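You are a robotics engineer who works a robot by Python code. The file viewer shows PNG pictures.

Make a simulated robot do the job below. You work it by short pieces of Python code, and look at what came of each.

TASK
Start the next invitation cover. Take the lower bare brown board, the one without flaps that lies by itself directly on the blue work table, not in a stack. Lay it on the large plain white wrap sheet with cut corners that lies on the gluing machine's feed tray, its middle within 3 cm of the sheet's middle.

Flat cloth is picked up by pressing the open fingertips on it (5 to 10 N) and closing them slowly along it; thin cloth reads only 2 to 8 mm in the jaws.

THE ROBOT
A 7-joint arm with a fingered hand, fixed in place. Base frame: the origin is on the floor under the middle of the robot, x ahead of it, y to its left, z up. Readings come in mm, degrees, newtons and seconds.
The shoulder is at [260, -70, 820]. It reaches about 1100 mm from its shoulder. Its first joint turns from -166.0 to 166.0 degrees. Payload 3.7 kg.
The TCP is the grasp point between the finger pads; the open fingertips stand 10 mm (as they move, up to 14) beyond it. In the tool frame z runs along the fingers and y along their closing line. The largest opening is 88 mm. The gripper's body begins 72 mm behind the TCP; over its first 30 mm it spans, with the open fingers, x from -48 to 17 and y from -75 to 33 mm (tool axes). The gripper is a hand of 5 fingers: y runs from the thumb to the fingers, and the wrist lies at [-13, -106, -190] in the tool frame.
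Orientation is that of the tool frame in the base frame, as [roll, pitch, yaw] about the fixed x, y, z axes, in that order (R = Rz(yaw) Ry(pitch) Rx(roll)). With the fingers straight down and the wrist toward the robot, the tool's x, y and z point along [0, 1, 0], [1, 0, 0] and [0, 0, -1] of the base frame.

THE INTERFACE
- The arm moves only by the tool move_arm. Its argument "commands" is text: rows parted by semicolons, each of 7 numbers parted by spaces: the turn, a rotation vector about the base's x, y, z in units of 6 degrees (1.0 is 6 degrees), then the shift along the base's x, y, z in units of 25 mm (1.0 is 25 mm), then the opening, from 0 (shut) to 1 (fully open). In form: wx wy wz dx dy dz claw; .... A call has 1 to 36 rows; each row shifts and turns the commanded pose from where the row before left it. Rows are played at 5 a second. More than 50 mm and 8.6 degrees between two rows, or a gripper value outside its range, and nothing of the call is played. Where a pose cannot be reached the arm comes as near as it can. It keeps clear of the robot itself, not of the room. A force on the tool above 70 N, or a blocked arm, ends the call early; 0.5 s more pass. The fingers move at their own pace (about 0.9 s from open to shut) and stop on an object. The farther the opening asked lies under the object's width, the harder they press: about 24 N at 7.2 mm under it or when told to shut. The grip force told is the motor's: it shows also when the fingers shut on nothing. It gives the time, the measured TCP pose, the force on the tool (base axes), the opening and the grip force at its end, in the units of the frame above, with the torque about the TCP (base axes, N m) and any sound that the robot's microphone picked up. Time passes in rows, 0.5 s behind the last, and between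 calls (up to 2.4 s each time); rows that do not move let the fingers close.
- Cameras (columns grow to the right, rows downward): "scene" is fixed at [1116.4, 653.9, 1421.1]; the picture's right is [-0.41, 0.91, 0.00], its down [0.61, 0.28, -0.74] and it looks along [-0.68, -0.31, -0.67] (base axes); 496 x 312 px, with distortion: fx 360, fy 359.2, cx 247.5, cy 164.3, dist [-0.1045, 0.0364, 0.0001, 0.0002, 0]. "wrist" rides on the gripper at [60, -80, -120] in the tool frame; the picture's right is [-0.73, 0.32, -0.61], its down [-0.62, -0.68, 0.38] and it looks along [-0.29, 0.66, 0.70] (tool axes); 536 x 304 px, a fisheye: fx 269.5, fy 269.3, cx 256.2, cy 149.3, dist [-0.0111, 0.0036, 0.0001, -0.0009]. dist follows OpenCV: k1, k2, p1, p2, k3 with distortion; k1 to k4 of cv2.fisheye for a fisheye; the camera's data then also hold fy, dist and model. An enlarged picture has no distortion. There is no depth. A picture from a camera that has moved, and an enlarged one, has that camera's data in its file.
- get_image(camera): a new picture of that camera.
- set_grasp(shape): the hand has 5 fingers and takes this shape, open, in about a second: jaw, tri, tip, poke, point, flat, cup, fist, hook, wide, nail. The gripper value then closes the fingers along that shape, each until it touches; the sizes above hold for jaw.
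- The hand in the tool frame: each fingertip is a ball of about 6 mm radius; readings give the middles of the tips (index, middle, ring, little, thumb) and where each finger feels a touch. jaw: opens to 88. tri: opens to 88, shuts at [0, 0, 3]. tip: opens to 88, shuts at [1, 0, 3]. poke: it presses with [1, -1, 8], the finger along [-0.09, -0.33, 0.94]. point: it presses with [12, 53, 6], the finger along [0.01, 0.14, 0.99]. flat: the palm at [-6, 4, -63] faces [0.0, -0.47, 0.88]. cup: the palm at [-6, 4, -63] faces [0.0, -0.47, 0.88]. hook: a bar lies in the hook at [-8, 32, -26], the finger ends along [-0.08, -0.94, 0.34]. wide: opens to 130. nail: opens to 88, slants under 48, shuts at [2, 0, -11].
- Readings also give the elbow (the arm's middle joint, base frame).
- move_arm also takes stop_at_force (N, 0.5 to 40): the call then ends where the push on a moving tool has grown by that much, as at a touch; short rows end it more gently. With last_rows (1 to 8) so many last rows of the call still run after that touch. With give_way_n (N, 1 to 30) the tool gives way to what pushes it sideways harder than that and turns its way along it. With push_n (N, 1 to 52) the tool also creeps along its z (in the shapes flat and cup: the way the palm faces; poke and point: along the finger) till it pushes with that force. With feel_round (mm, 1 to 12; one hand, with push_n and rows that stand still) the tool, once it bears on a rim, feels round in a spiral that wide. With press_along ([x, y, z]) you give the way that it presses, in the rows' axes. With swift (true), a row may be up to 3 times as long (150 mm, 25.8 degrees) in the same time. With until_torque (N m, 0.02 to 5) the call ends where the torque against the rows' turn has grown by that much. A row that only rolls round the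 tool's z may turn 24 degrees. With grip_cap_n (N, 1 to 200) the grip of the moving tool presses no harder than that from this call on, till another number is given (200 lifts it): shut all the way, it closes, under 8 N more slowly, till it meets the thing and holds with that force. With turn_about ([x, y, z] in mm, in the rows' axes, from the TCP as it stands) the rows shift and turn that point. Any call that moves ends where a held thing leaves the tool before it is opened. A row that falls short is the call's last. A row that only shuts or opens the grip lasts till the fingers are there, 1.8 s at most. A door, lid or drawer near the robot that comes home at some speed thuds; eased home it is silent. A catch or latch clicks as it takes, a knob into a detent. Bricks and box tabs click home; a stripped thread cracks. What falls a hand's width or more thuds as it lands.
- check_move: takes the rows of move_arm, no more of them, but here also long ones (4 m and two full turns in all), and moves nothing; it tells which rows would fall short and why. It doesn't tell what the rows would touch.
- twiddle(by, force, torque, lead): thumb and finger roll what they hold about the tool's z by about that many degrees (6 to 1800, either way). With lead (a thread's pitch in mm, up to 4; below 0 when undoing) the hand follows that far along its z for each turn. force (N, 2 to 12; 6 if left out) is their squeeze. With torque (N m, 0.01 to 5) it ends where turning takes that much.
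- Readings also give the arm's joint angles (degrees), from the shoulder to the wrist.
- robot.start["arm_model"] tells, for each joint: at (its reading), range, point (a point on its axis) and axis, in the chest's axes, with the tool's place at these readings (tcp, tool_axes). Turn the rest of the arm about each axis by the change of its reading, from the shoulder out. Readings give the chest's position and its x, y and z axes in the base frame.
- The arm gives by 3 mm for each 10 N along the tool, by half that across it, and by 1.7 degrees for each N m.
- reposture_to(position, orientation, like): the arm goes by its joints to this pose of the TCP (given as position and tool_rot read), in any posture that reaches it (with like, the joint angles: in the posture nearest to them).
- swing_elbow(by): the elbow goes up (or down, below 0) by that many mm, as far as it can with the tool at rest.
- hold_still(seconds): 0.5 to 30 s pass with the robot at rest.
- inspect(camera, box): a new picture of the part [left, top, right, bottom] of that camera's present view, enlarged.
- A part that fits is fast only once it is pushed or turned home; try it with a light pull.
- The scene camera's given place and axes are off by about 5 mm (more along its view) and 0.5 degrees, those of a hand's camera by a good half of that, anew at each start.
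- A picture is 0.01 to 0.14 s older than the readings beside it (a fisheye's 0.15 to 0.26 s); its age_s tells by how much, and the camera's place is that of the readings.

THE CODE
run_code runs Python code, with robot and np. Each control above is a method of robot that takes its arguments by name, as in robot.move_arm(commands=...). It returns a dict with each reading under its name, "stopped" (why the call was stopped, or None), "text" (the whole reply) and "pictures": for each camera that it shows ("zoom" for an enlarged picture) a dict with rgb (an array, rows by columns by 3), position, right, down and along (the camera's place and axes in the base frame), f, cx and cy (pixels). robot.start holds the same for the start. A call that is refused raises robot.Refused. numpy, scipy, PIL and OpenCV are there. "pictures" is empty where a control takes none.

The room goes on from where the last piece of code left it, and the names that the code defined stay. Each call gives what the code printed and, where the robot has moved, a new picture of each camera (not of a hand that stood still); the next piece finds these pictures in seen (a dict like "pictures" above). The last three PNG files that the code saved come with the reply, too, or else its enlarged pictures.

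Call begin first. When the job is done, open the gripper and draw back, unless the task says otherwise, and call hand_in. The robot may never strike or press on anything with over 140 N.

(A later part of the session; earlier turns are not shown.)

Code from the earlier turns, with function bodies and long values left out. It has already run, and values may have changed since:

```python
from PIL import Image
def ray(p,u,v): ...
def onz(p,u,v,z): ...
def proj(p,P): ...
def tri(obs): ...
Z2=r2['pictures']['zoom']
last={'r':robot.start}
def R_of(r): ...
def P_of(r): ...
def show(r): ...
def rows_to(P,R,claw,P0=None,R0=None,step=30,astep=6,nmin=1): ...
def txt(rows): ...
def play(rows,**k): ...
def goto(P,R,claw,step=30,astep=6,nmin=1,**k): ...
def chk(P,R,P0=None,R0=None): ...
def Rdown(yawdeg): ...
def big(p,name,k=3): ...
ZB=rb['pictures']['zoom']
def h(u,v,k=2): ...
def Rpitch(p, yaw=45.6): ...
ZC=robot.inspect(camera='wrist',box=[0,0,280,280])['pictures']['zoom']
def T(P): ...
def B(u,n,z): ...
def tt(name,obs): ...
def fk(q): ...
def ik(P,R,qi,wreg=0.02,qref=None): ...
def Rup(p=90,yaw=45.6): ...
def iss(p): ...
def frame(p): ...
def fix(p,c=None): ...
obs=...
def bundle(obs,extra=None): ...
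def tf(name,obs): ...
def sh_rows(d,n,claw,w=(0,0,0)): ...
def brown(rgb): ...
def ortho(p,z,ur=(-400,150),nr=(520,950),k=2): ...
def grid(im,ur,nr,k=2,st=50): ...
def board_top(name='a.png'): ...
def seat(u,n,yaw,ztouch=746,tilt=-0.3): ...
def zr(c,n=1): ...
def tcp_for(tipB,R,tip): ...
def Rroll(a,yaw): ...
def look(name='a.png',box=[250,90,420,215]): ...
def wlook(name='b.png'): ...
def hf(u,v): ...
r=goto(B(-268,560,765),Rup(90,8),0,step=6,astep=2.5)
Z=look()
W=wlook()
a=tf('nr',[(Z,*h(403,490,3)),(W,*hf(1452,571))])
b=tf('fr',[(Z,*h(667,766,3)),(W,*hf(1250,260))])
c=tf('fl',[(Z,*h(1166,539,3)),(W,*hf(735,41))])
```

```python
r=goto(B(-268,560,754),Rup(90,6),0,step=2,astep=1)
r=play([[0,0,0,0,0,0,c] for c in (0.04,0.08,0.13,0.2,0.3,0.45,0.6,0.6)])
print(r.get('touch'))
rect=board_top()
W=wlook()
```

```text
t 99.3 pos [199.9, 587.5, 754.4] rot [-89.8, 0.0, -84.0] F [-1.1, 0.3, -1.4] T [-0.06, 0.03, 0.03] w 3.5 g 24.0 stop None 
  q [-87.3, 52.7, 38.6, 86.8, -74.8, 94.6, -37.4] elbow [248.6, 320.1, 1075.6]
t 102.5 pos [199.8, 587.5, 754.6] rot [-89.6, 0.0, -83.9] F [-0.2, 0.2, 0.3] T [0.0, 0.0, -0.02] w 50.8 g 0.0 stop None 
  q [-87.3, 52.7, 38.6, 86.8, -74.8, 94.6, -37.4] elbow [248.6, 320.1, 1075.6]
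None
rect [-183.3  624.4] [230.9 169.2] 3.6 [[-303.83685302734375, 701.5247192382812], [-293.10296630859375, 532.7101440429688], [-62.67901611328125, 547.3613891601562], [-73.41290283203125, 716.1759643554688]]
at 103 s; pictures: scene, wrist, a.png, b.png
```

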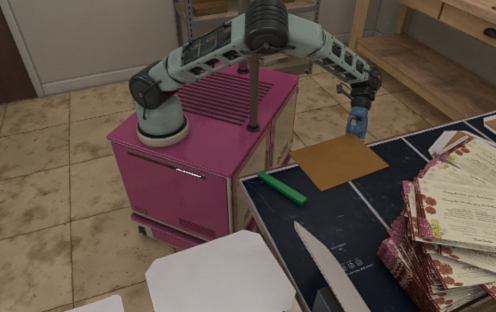

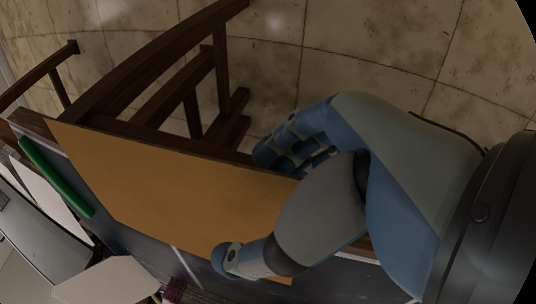

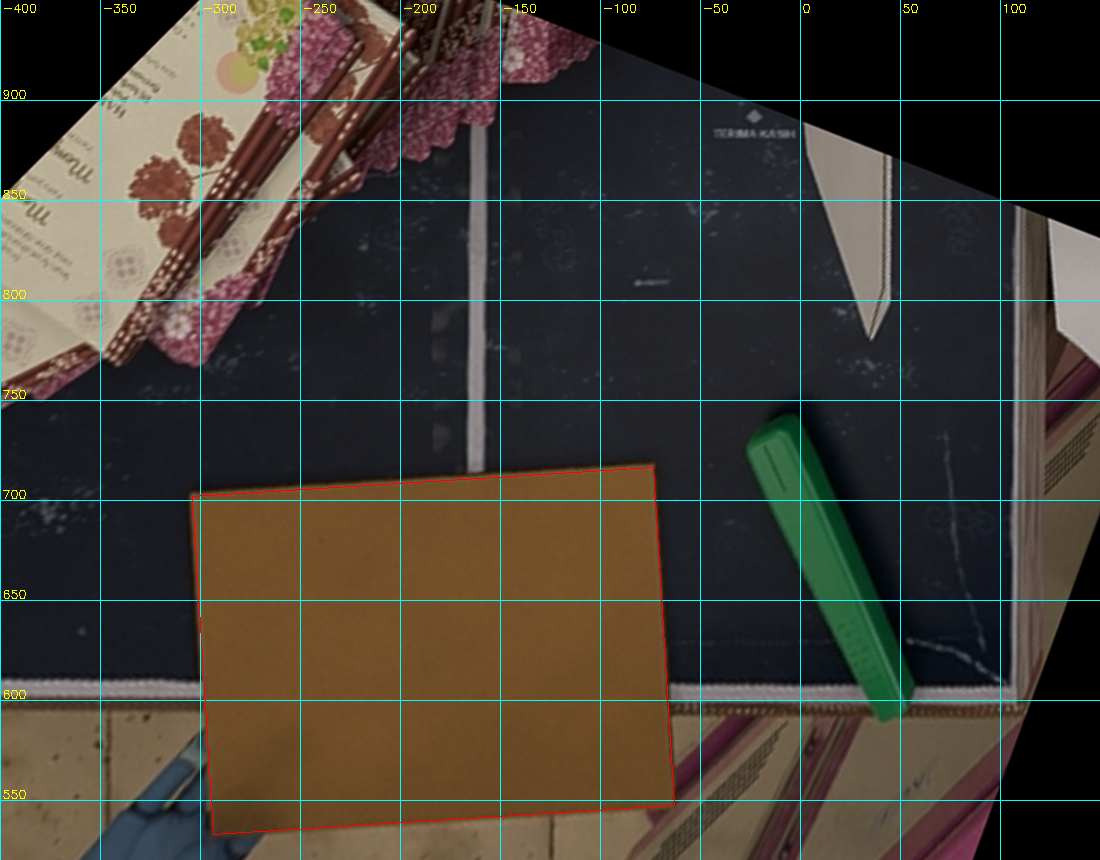

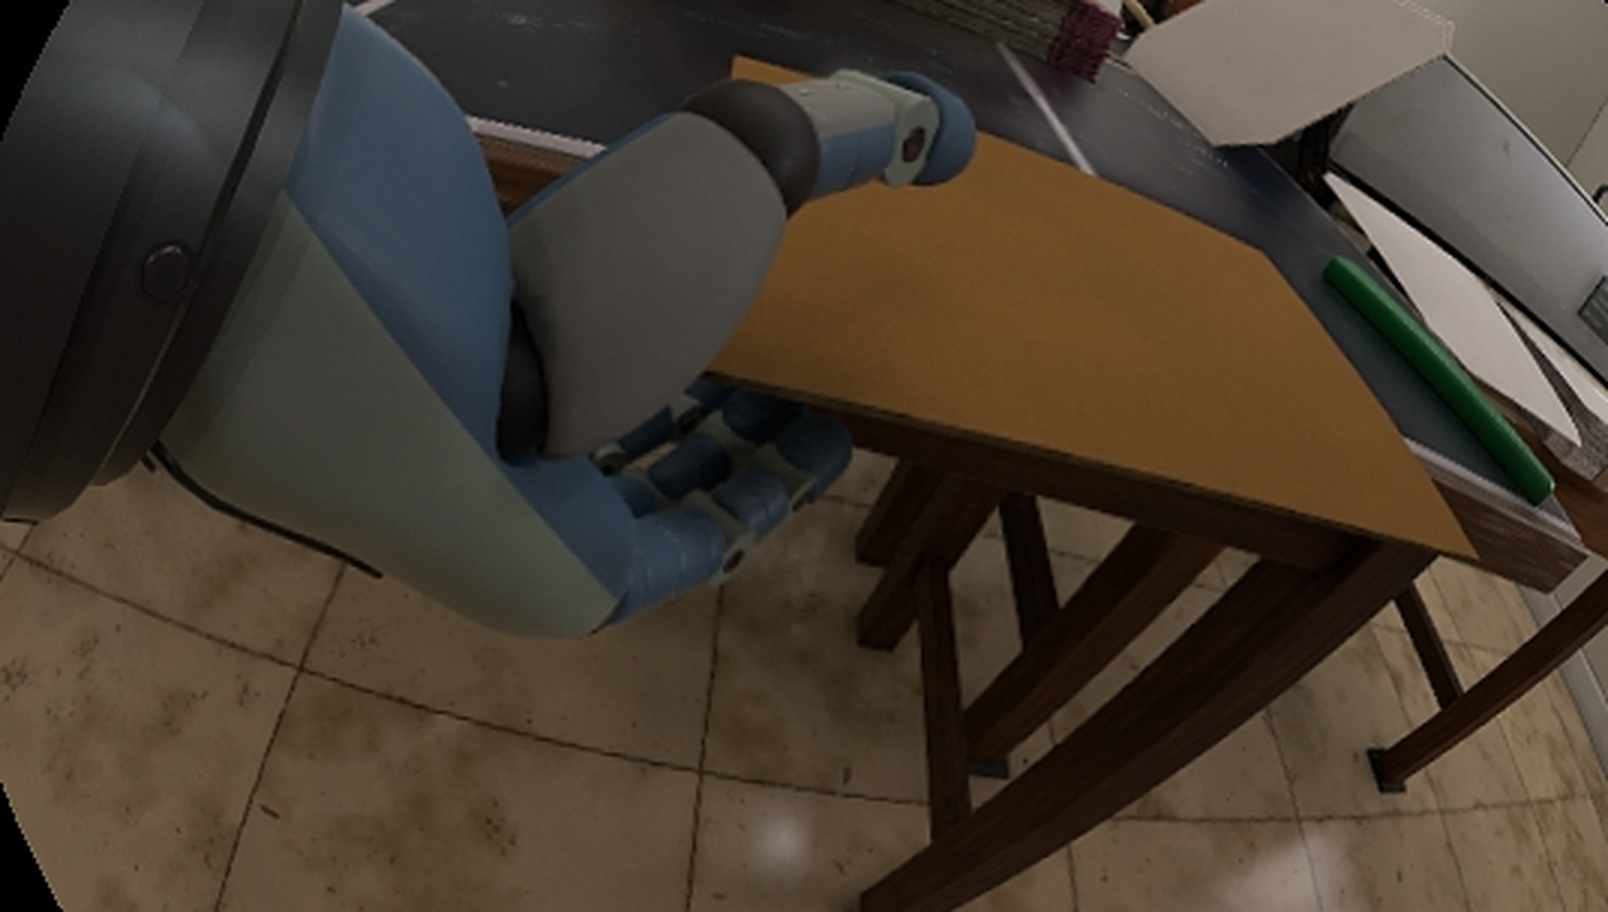

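```python
def path(wps,claw,step=25,astep=5):
    rows=[];Pp=P_of(last['r']);Rp=R_of(last['r'])
    for P,R in wps:
        rows+=rows_to(P,R,claw,Pp,Rp,step=step,astep=astep); Pp=P;Rp=R
    return rows
r=goto(B(-285,495,754),Rup(90,15),0.6,step=8,astep=2)
wps=[(B(-250,500,870),Rup(90,35)),(B(-100,620,920),Rup(90,45.6)),(B(100,690,920),Rup(90,45.6)),(B(256,710,880),Rup(90,45.6))]
rows=path(wps,0.6); print(len(rows)); c=robot.check_move(commands=txt(rows)); print(c['text'])
```

```text
t 104.7 pos [142.2, 554.3, 753.9] rot [-90.5, -0.1, -75.4] F [-0.4, 0.0, -0.6] T [-0.03, -0.01, -0.01] w 50.8 g 0.1 stop None 
  q [-90.0, 50.4, 41.6, 93.9, -76.2, 92.9, -35.3] elbow [230.3, 308.5, 1093.5]
29
every row is in reach
fingertips at the last pose, as now bent (base frame): [[685.0, 326.0, 847.0], [674.0, 336.0, 848.0], [662.0, 343.0, 848.0], [646.0, 345.0, 846.0], [680.0, 328.0, 913.0]]
at 105 s; pictures: scene, wrist
```

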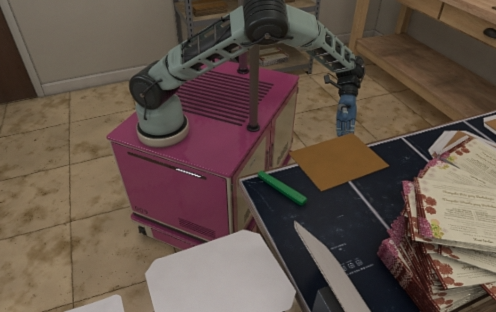

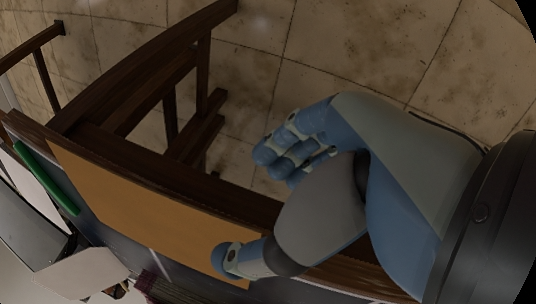

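```python
r=play(rows)
r=robot.hold_still(seconds=0.5); last['r']=r
W8=wlook('a.png')
ZF=robot.inspect(camera='wrist',box=[40,10,330,300])['pictures']['zoom']; ZF['Rc']=frame(W8); big(ZF,'b.png',2)
print(robot.check_move(commands=txt(rows_to(B(256,710,740),Rup(90,45.6),.6)))['text'])
```

```text
t 111.0 pos [678.2, 325.8, 881.2] rot [-90.1, 0.0, -44.3] F [-0.9, -0.5, 1.0] T [-0.02, 0.03, 0.03] w 50.8 g 0.0 stop None 
  q [0.2, 8.6, 47.4, 134.5, -160.5, 14.3, -23.2] elbow [357.7, -40.9, 1276.7]
every row is in reach
fingertips at the last pose, as now bent (base frame): [[686.0, 328.0, 706.0], [675.0, 339.0, 707.0], [664.0, 346.0, 707.0], [648.0, 348.0, 705.0], [682.0, 331.0, 772.0]]
at 111 s; pictures: scene, wrist, a.png, b.png
```

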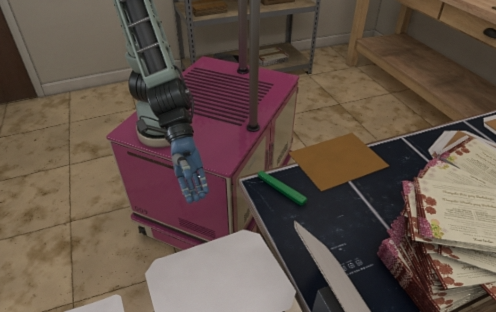

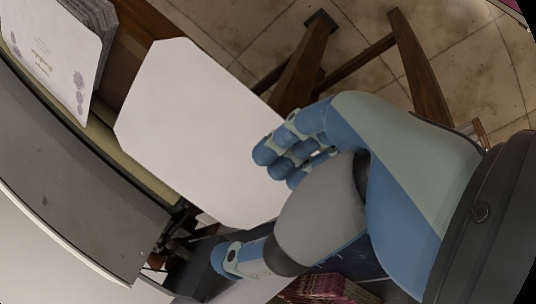

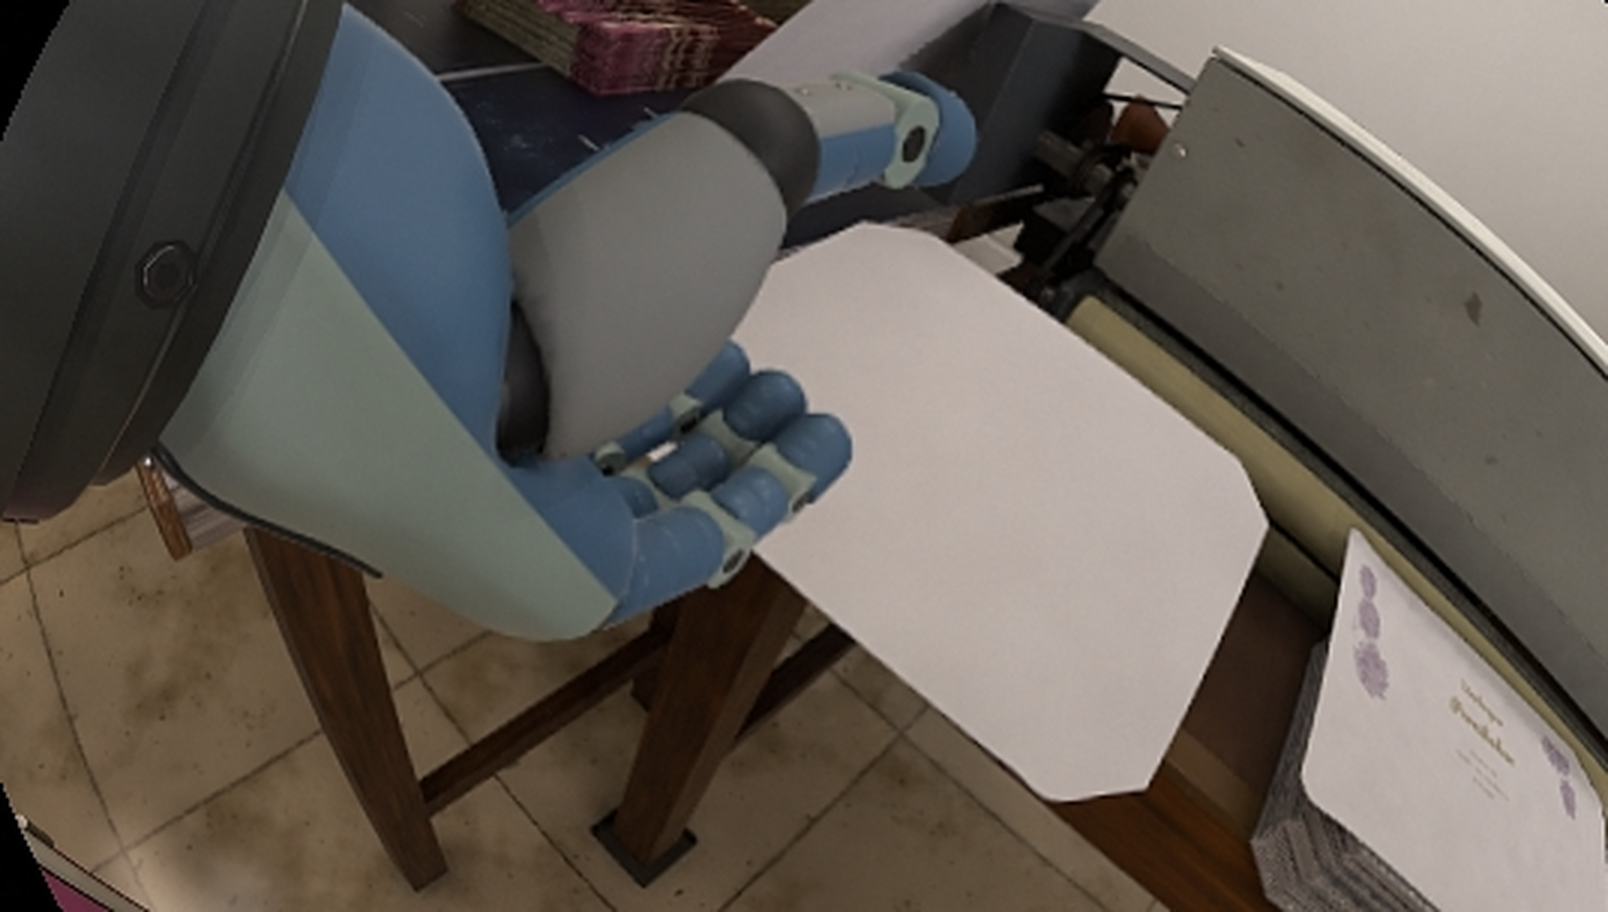

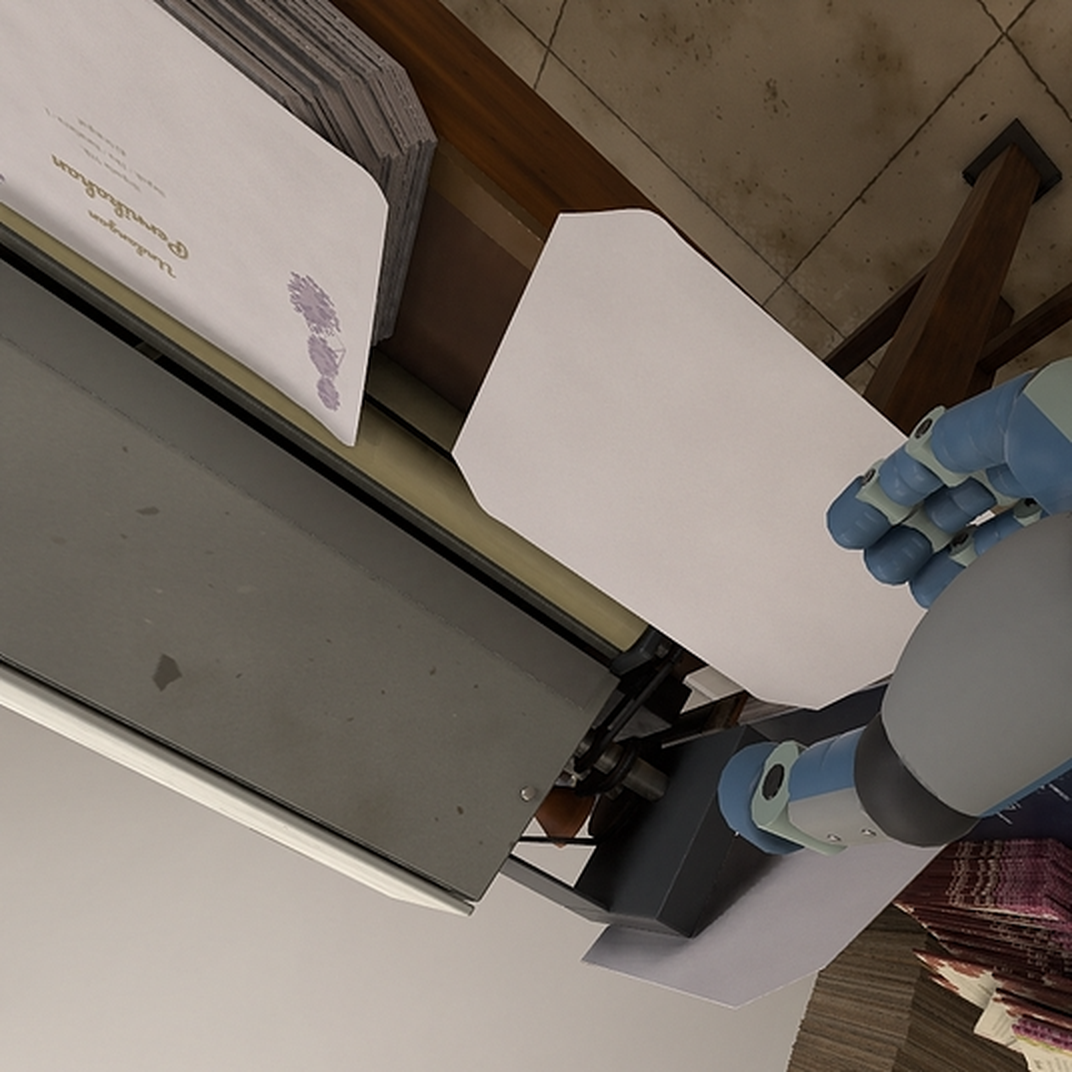

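```python
print(robot.check_move(commands=txt(rows_to(B(256,705,680),Rup(90,45.6),.6)))['text'])
r=goto(B(256,705,685),Rup(90,45.6),0.6,step=15)
r=robot.hold_still(seconds=0.5); last['r']=r
W9=wlook('a.png')
ZG=robot.inspect(camera='wrist',box=[0,20,280,300])['pictures']['zoom']; ZG['Rc']=frame(W9); big(ZG,'b.png',2)
```

```text
every row is in reach
fingertips at the last pose, as now bent (base frame): [[683.0, 325.0, 646.0], [672.0, 336.0, 647.0], [660.0, 343.0, 647.0], [644.0, 345.0, 645.0], [678.0, 328.0, 712.0]]
t 114.7 pos [677.4, 325.3, 682.4] rot [-90.1, 0.1, -44.3] F [-0.2, 0.2, 0.6] T [0.02, -0.03, 0.01] w 50.8 g 0.0 stop None 
  q [-3.9, 43.1, 46.7, 139.8, -160.7, 49.5, -39.4] elbow [595.9, -14.5, 1141.3]
at 115 s; pictures: scene, wrist, a.png, b.png
```

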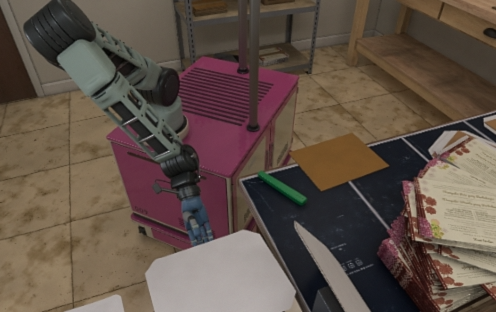

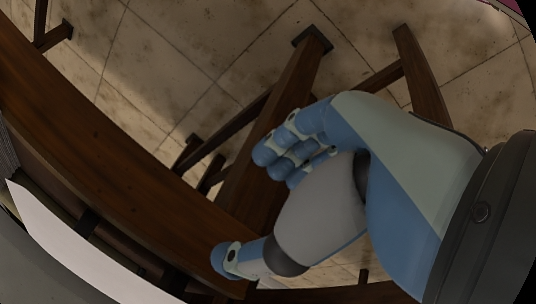

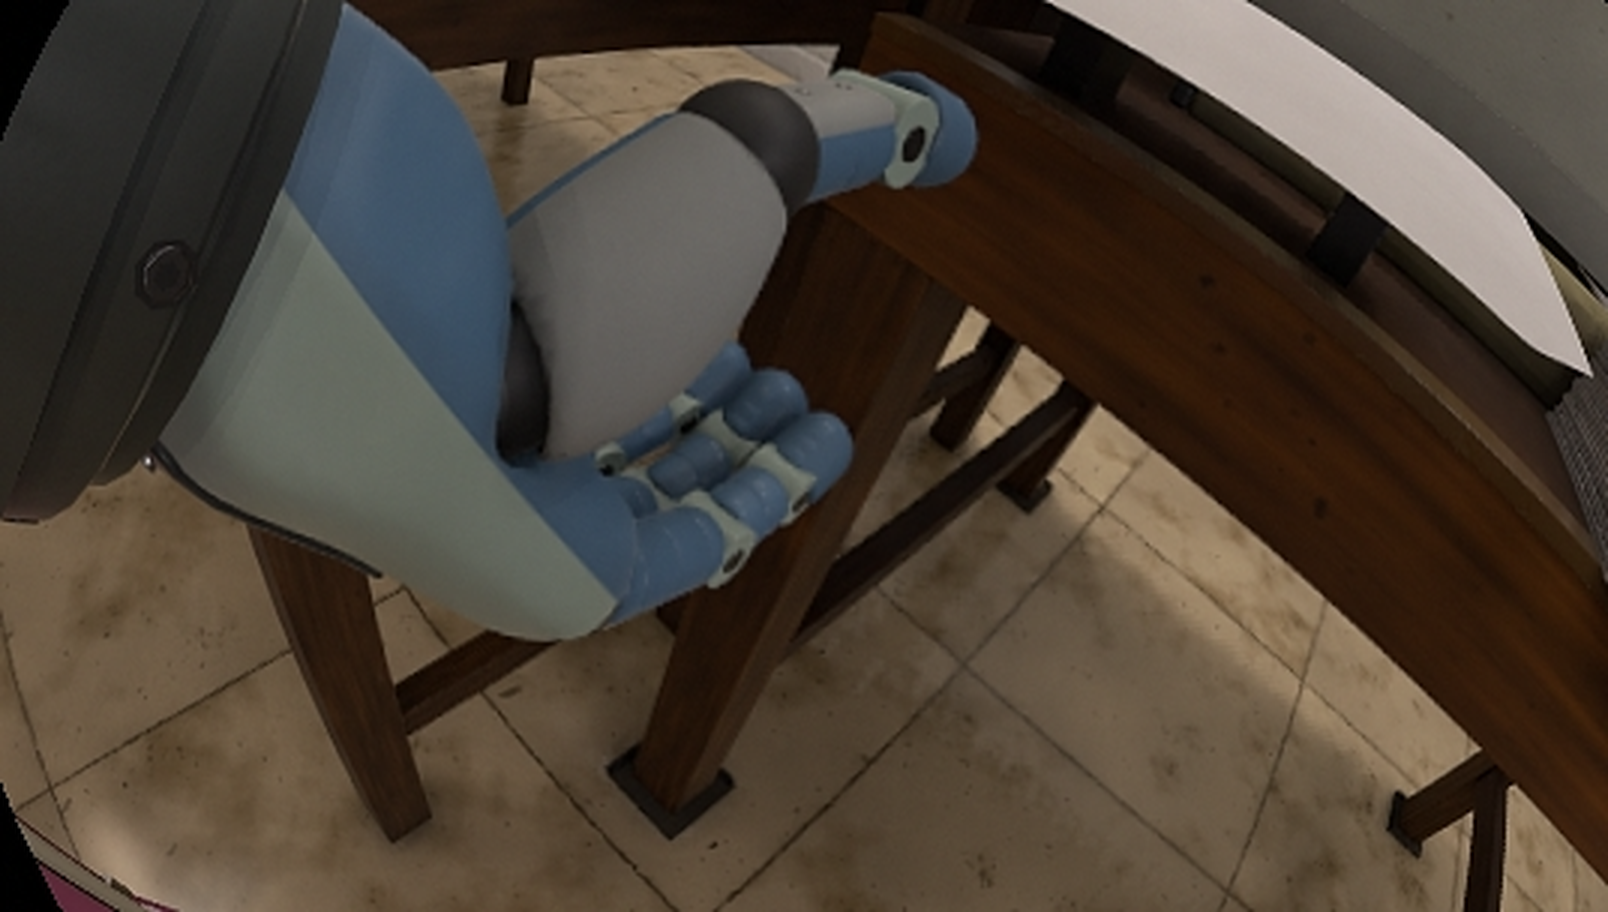

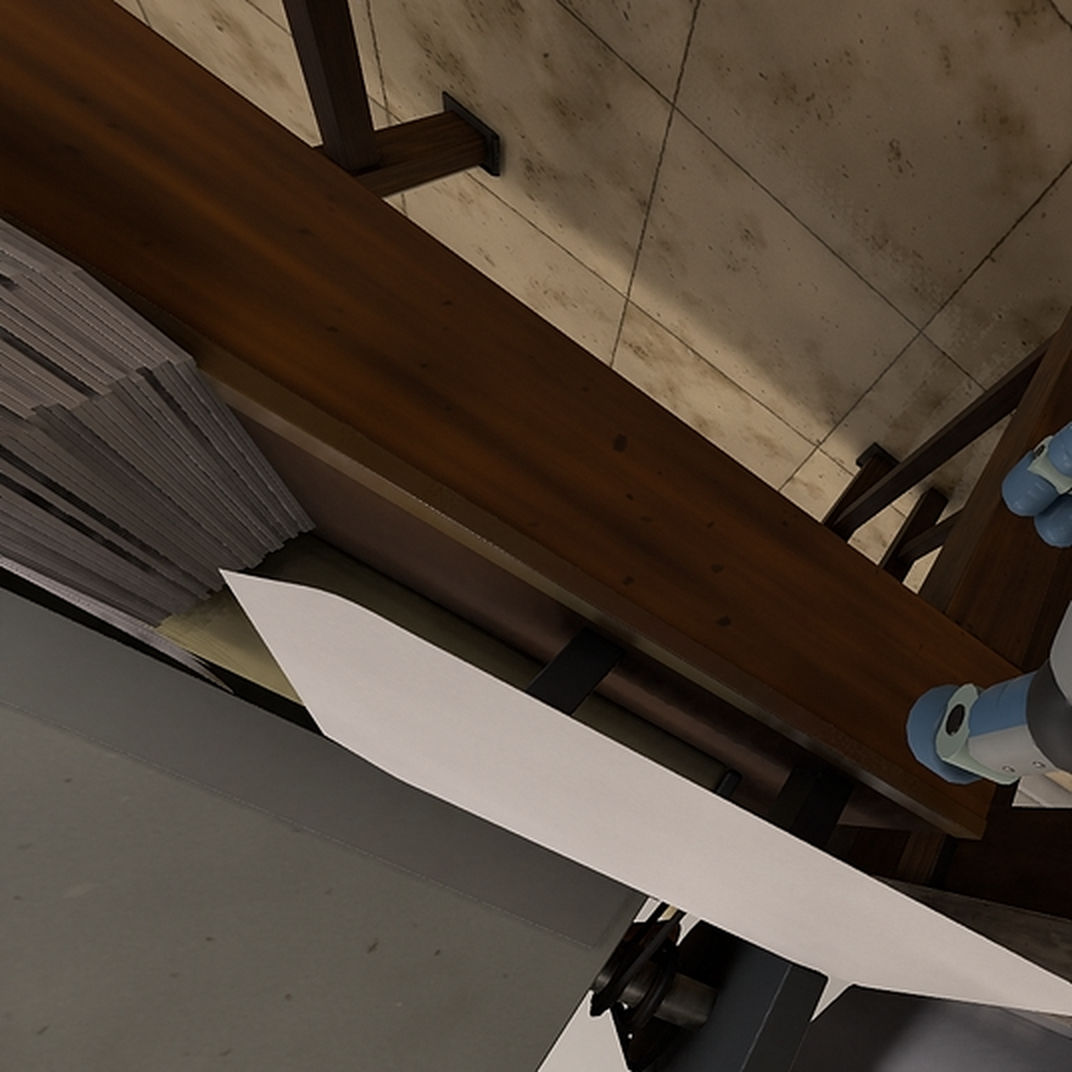

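```python
so={
'rn':obs['rn']+[(ZF,*h(559,213)),(ZG,*h(219,569))],
'nr':[(Z2,83,161),(ZC,*h(722,737)),(ZF,*h(655,211)),(ZG,*h(335,595))],
'rf':[(ZC,*h(799,499)),(ZF,*h(452,455)),(ZG,*h(325,736))],
'fr':[(ZB,*h(645,684)),(ZC,*h(768,460)),(ZF,*h(487,513)),(ZG,*h(402,781))],
'fl':[(Z2,384,273),(ZB,*h(428,460)),(ZC,*h(420,320)),(ZF,*h(760,700))],
'lf':obs['lf']+[(ZF,*h(812,708))],
'ln':obs['ln'],
'nl':[(Z2,278,94),(ZB,*h(175,728)),(ZC,*h(186,679))]}
SP={k:T(tf(k,v)) for k,v in so.items()}
A=np.array(list(SP.values())); co=np.linalg.lstsq(np.c_[A[:,0]-256,A[:,1]-870,np.ones(8)],A[:,2],rcond=None)[0]
print(co.tolist(),np.degrees(np.arctan(co[:2])),A.mean(0),A[:,2]-np.c_[A[:,0]-256,A[:,1]-870,np.ones(8)]@co)
zs=lambda u,n: co[0]*(u-256)+co[1]*(n-870)+co[2]
tf('support',[(ZG,*h(585,628)),(W9,*hf(1345,285))])
ur=(80,450);nr=(700,1030)
ims=[grid(ortho(p,zs,ur,nr),ur,nr) for p in (ZC,ZF)]
Image.fromarray(np.concatenate(ims,1)).save('a.png')
```

```text
rn [394.2 791.9 747.6] [1.0, 1.8, 1.2, 1.7, 1.2]
nr [366.  761.7 745.6] [0.8, 1.2, 1.4, 0.9]
rf [387.3 963.6 769.5] [1.5, 1.4, 0.6]
fr [356.8 988.9 773.3] [1.2, 1.6, 2.6, 1.1]
fl [147.9 983.1 772.1] [1.2, 1.4, 1.6, 2.4]
lf [121.1 953.7 769. ] [0.6, 1.9, 1.5, 3.2]
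ln [126.6 781.6 747. ] [0.2, 0.4, 0.2]
nl [156.2 754.1 743.5] [0.4, 0.3, 0.7]
[-0.00010203901125132991, 0.12481379388882896, 758.1276558758105] [-0.   7.1] [257.  872.3 758.4] [-0.8  1.  -0.3  0.3 -0.2  0.4 -0.2 -0.2]
support [315.7 591.5 762.8] [0.0, 0.0]
at 115 s; pictures: a.png
```

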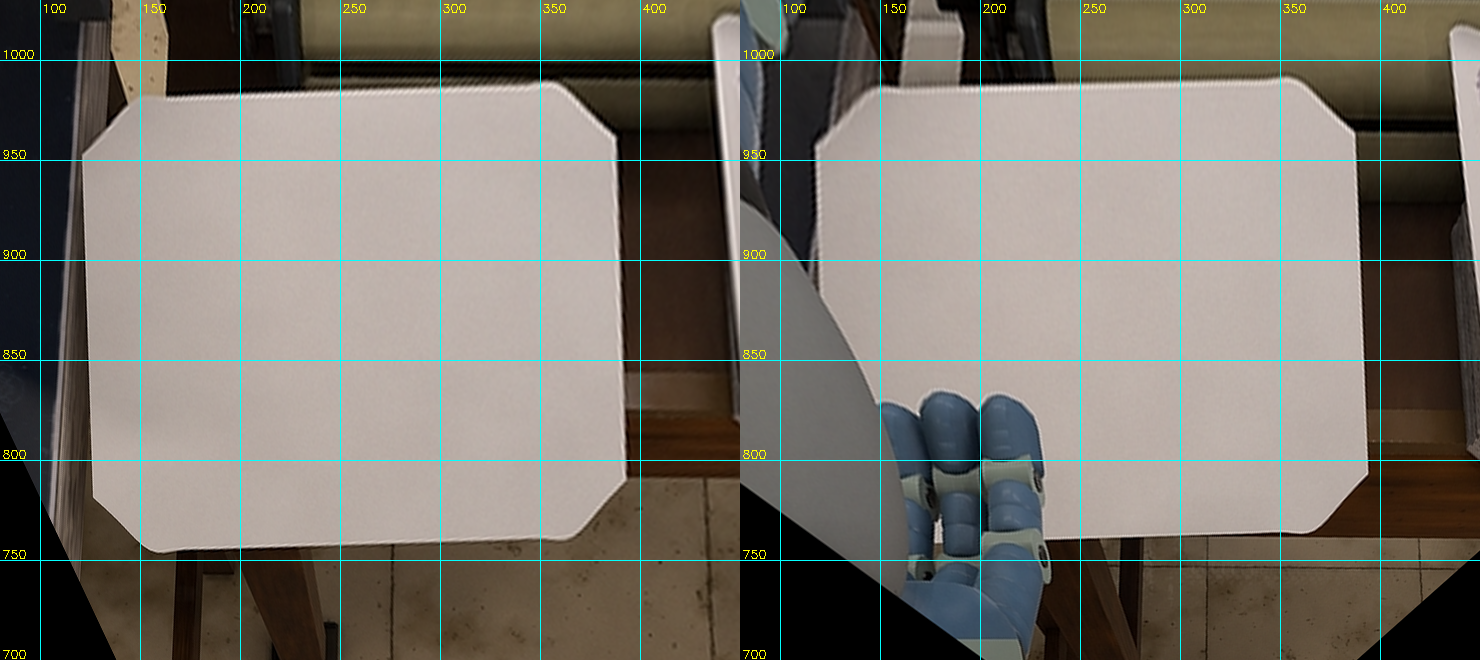

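```python
Rs=Rup(90,47.5)
r=goto(B(260,712,735),Rs,0.6,step=10)
r=goto(B(260,767,735),Rs,0.6,step=5,stop_at_force=3)
Za=robot.inspect(camera='scene',box=[130,200,320,312])['pictures']['zoom']
if not r['stopped']:
    r=goto(B(260,767,713),Rs,0.6,step=1,stop_at_force=2)
print(T(P_of(r)),r.get('touch'),r['fingertips'])
Zb=robot.inspect(camera='scene',box=[130,200,320,312])['pictures']['zoom']
Image.fromarray(np.concatenate([Za['rgb'],Zb['rgb'],np.clip(np.abs(Za['rgb'].astype(int)-Zb['rgb'])*4,0,255).astype(np.uint8)],1)).save('a.png')
W=wlook()
```

```text
t 116.7 pos [682.4, 326.5, 736.3] rot [-89.8, 0.0, -42.9] F [0.6, -0.2, -0.4] T [0.01, 0.01, 0.0] w 50.8 g 0.1 stop None 
  q [1.9, 36.5, 53.1, 139.1, -157.0, 41.4, -42.3] elbow [558.4, -48.7, 1178.2]
t 119.6 pos [722.4, 367.2, 733.7] rot [-89.9, 0.0, -42.2] F [-0.2, -0.1, 0.6] T [-0.03, 0.02, 0.05] w 50.8 g 0.0 stop None 
  q [-2.1, 39.3, 50.0, 130.8, -155.0, 37.0, -45.9] elbow [576.0, -23.9, 1161.6]
t 124.5 pos [721.5, 366.7, 715.5] rot [-89.6, 0.0, -42.3] F [0.3, -0.5, 2.6] T [0.02, 0.0, -0.01] w 54.2 g 0.0 stop stopped in row 21: the force on the tool changed by as much as was asked; the commanded pose now lies on the row's line, as far along as the tool got 
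  q [-2.6, 42.1, 49.3, 130.9, -156.7, 39.4, -45.8] elbow [593.9, -21.2, 1145.9]
[259.5 766.5 715.5] [None, None, None, None, [-0.1, -28.3, 3.6]] [[4.9, 32.5, 3.2], [-10.5, 31.9, 3.5], [-22.5, 31.5, -0.3], [-35.7, 33.8, -9.9], [0.5, -35.1, 2.5]]
at 124 s; pictures: scene, wrist, a.png, b.png
```

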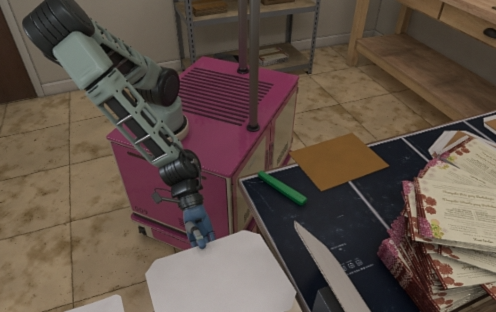

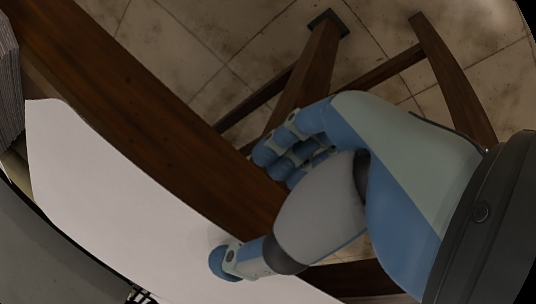

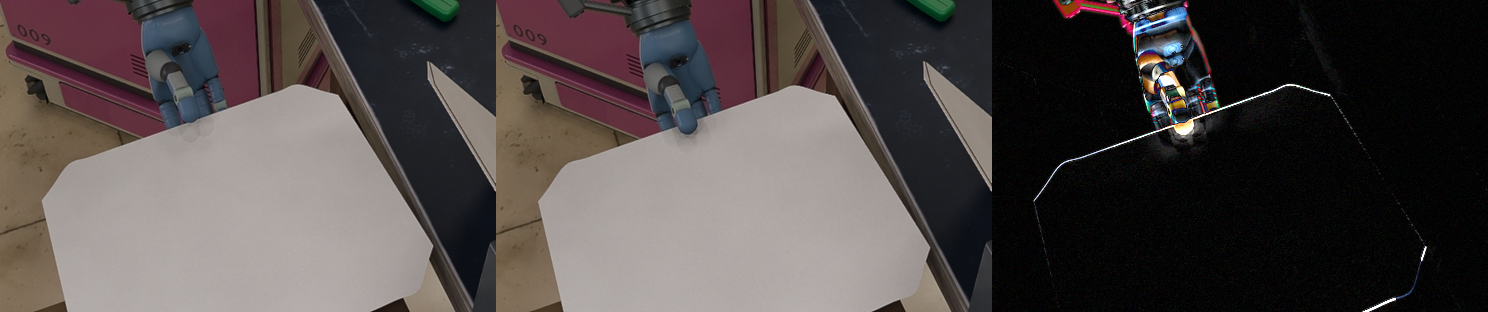

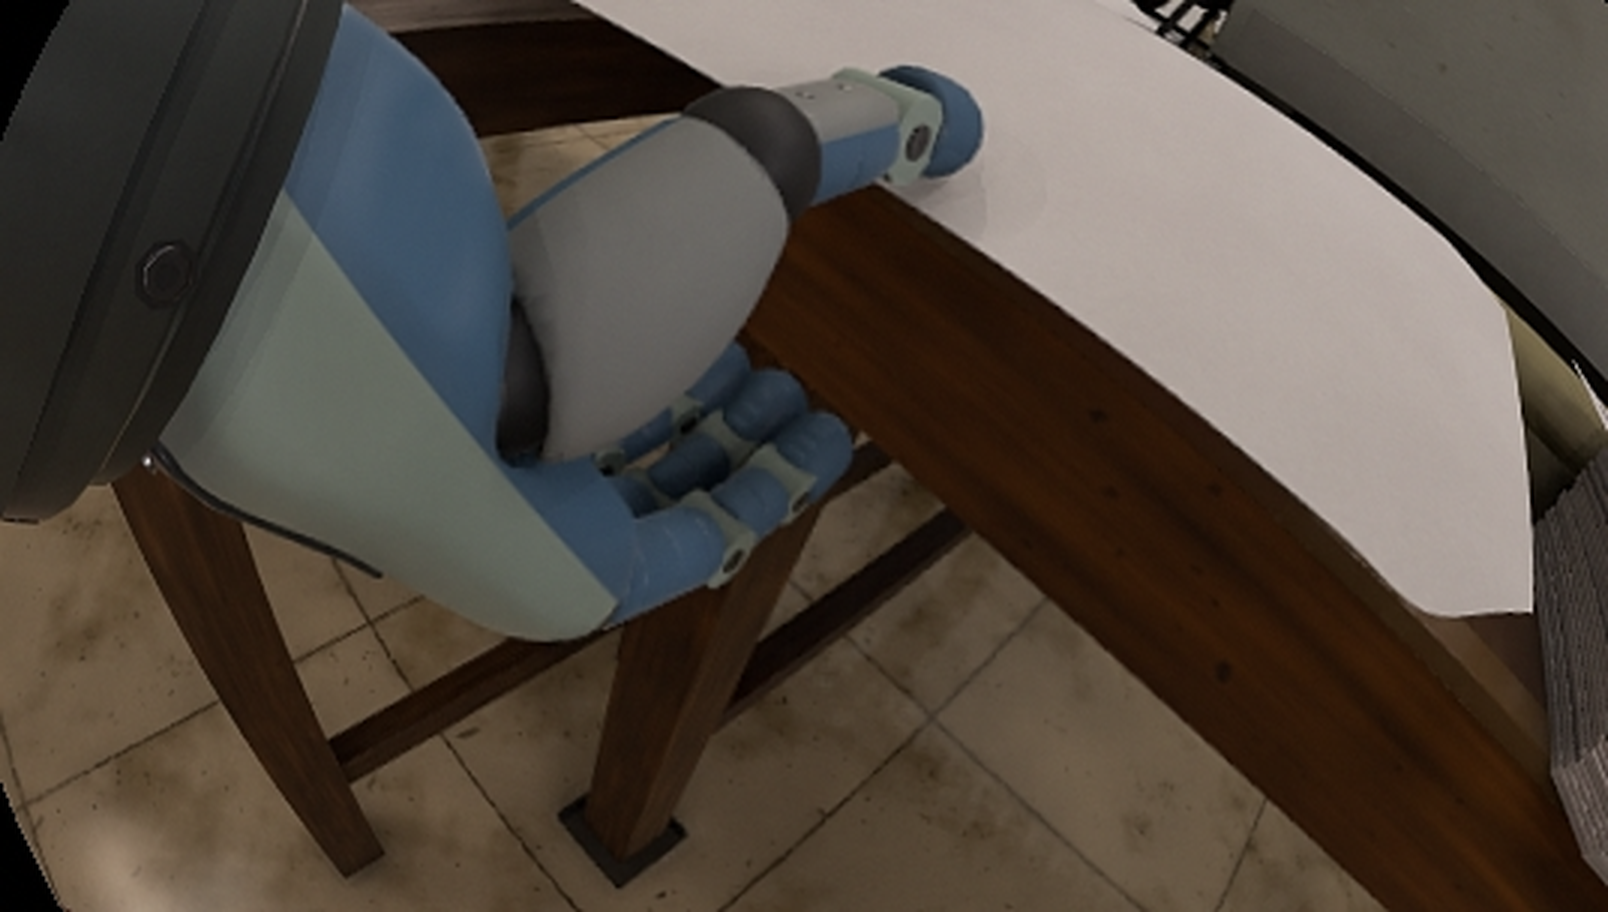

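```python
r=robot.hold_still(seconds=1.0); last['r']=r; print(r['mean force'],r.get('touch'),r['fingertips'][4])
Zb2=robot.inspect(camera='scene',box=[130,200,320,312])['pictures']['zoom']
Wb=robot.get_image(camera='wrist')['pictures']['wrist']
r=goto(P_of(r)+[0,0,15],None,0.62,step=1.5)
r=robot.hold_still(seconds=1.0); last['r']=r; print(r['mean force'],r.get('touch'))
Zc=robot.inspect(camera='scene',box=[130,200,320,312])['pictures']['zoom']
def dif(a,b): return np.clip(np.abs(a['rgb'].astype(int)-b['rgb'])*4,0,255).astype(np.uint8)
Image.fromarray(np.concatenate([dif(Za,Zb2),dif(Za,Zc)],1)).resize((1984,624)).save('a.png')
def edge_v(p,u,v0,v1):
    g=p['rgb'][v0:v1,u-2:u+3].astype(float).mean(1)[:,1]; d=np.abs(np.diff(g)); i=d.argmax(); lo=max(i-2,0); w=d[lo:i+3]; return v0+.5+(w*np.arange(lo,lo+len(w))).sum()/w.sum()
for u,v0,v1 in((110,135,160),(260,85,110),(385,293,312)):
    vs=[edge_v(p,u,v0,v1) for p in(Za,Zb,Zb2,Zc)]; print(u,np.round(vs,2).tolist())
    P=onz(fix(Za),u,vs[0],745 if v0<200 else 772); print('  px per mm up',np.round((proj(fix(Za),P+[0,0,1])-proj(fix(Za),P))[0],2).tolist(),T(P))
```

```text
[-0.46, -0.62, 3.94] [None, None, None, None, [-0.2, -29.5, 3.7]] [0.4, -34.4, 2.3]
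t 127.8 pos [719.4, 367.4, 730.5] rot [-89.8, 0.1, -42.2] F [-0.4, -0.1, -0.4] T [-0.01, -0.02, -0.03] w 53.1 g 0.1 stop None 
  q [-2.1, 39.8, 49.9, 130.9, -155.4, 37.5, -45.8] elbow [580.2, -26.2, 1163.0]
[-0.05, -0.21, 0.11] None
110 [148.93, 150.18, 149.84, 149.54]
  px per mm up [-0.16, -0.67] [331.5 761.4 745. ]
260 [96.8, 98.24, 97.81, 97.37]
  px per mm up [-0.04, -0.67] [192.4 756.4 745. ]
385 [304.71, 307.07, 306.62, 305.73]
  px per mm up [0.08, -0.64] [175.  983.7 772. ]
at 129 s; pictures: scene, wrist, a.png
```

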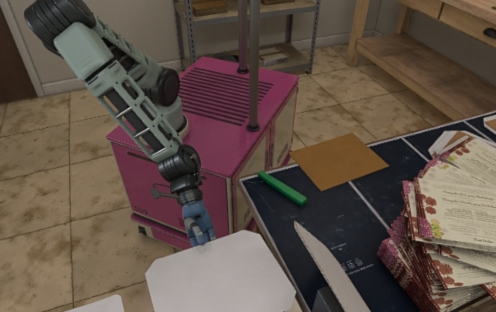

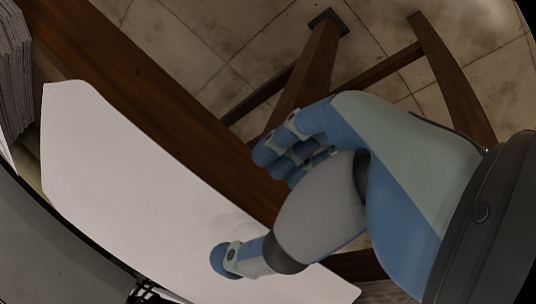

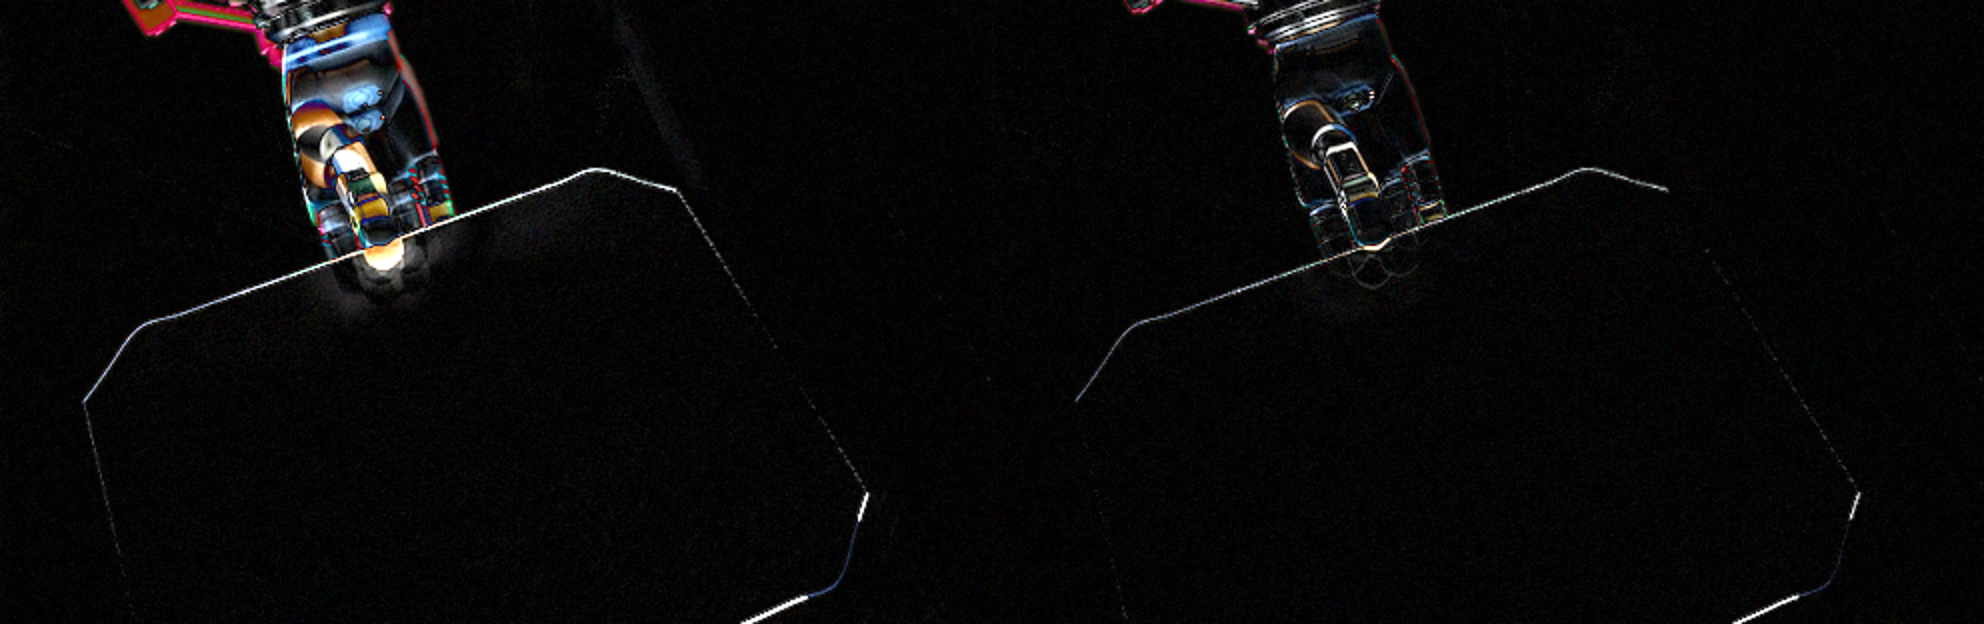

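```python
r=goto(B(260,712,733),Rs,0.6,step=10)
wps=[(B(256,710,880),Rup(90,45.6)),(B(100,690,920),Rup(90,45.6)),(B(-100,600,920),Rup(90,45.6)),(B(-176,495,880),Rup(90,49.2))]
rows=path(wps,0.6); c=robot.check_move(commands=txt(rows)); print(len(rows),c['text'])
r=play(rows)
rect=board_top()
```

```text
t 130.4 pos [685.8, 326.5, 734.6] rot [-89.8, 0.0, -42.9] F [-0.5, -0.5, -0.7] T [0.01, 0.0, -0.02] w 52.4 g 0.0 stop None 
  q [2.0, 37.1, 52.8, 138.8, -157.6, 41.4, -42.3] elbow [562.2, -47.8, 1178.7]
28 every row is in reach
fingertips at the last pose, as now bent (base frame): [[226.0, 476.0, 845.0], [214.0, 486.0, 846.0], [202.0, 492.0, 845.0], [186.0, 493.0, 844.0], [222.0, 480.0, 911.0]]
t 136.4 pos [219.9, 476.2, 878.0] rot [-90.2, 0.0, -40.9] F [0.5, -0.3, -0.2] T [-0.03, 0.01, -0.02] w 52.4 g 0.1 stop None 
  q [-58.8, 23.8, 64.5, 126.1, -88.9, 67.9, -52.2] elbow [334.8, 125.4, 1237.0]
rect [-184.4  624.5] [229.2 169.3] 3.6 [[-304.06512451171875, 701.7874145507812], [-293.45989990234375, 532.8612670898438], [-64.693359375, 547.2233276367188], [-75.298583984375, 716.1494750976562]]
at 136 s; pictures: scene, wrist, a.png
```

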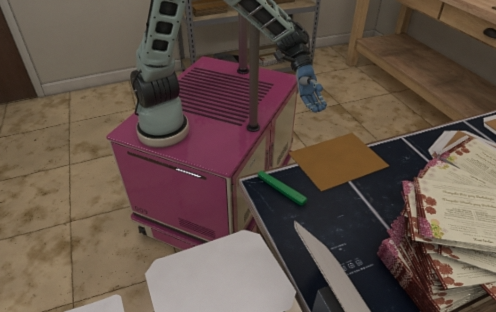

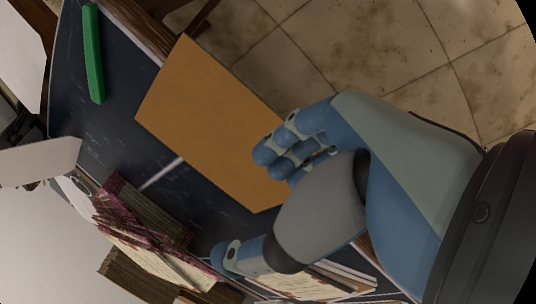

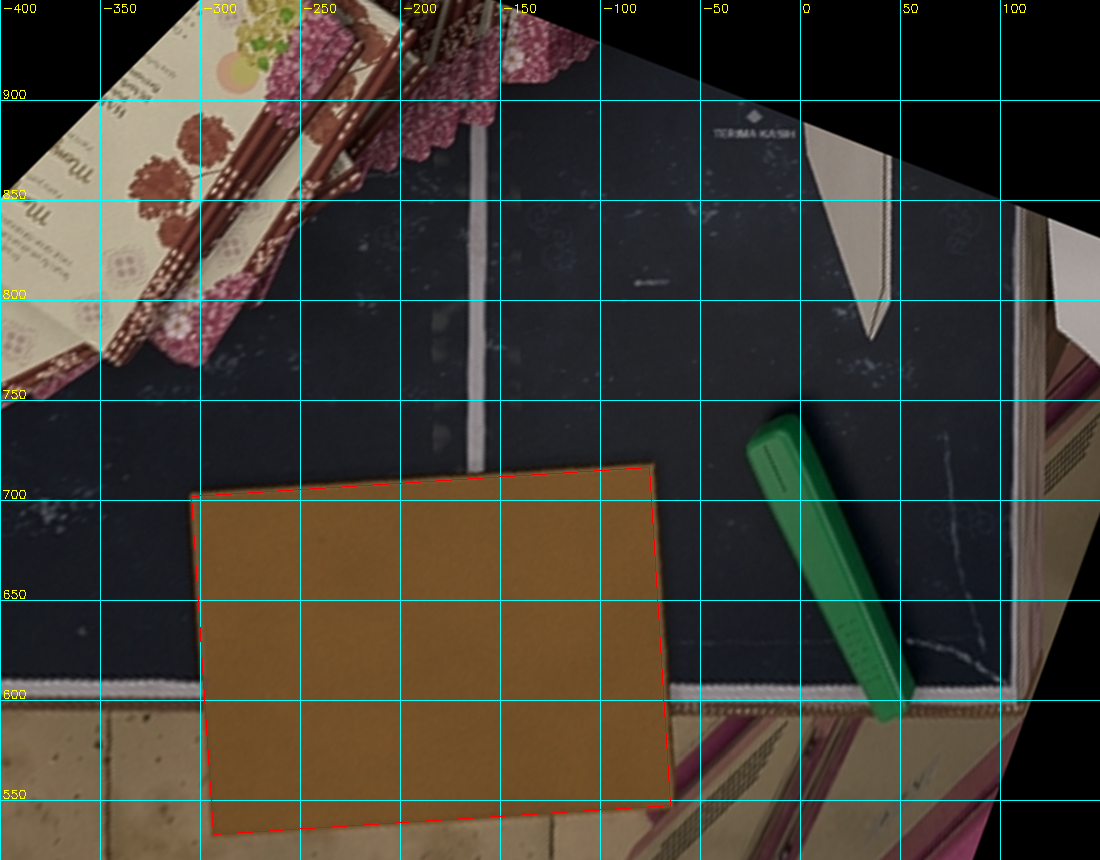

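```python
Rg=Rup(90,49.2)
r=goto(B(-172,505,753.5),Rg,0.6,step=12)
r=goto(B(-176,561,753.5),Rg,0.6,step=5,stop_at_force=3)
print(T(P_of(r)),r.get('touch'))
Z=look(); W=wlook()
```

```text
t 139.0 pos [229.0, 482.8, 753.1] rot [-90.2, 0.0, -40.5] F [0.1, 0.5, -0.2] T [-0.01, -0.02, 0.02] w 52.4 g 0.1 stop None 
  q [-67.1, 38.6, 54.2, 130.2, -104.6, 73.5, -36.8] elbow [351.2, 228.2, 1169.1]
t 141.7 pos [267.1, 522.7, 753.6] rot [-89.9, -0.2, -41.0] F [0.2, 0.2, 0.7] T [0.0, -0.01, 0.05] w 52.4 g 0.2 stop None 
  q [-64.2, 39.6, 51.6, 125.9, -107.5, 70.2, -41.2] elbow [368.3, 233.0, 1162.3]
[-174.4  560.4  753.6] None
at 142 s; pictures: scene, wrist, a.png, b.png
```

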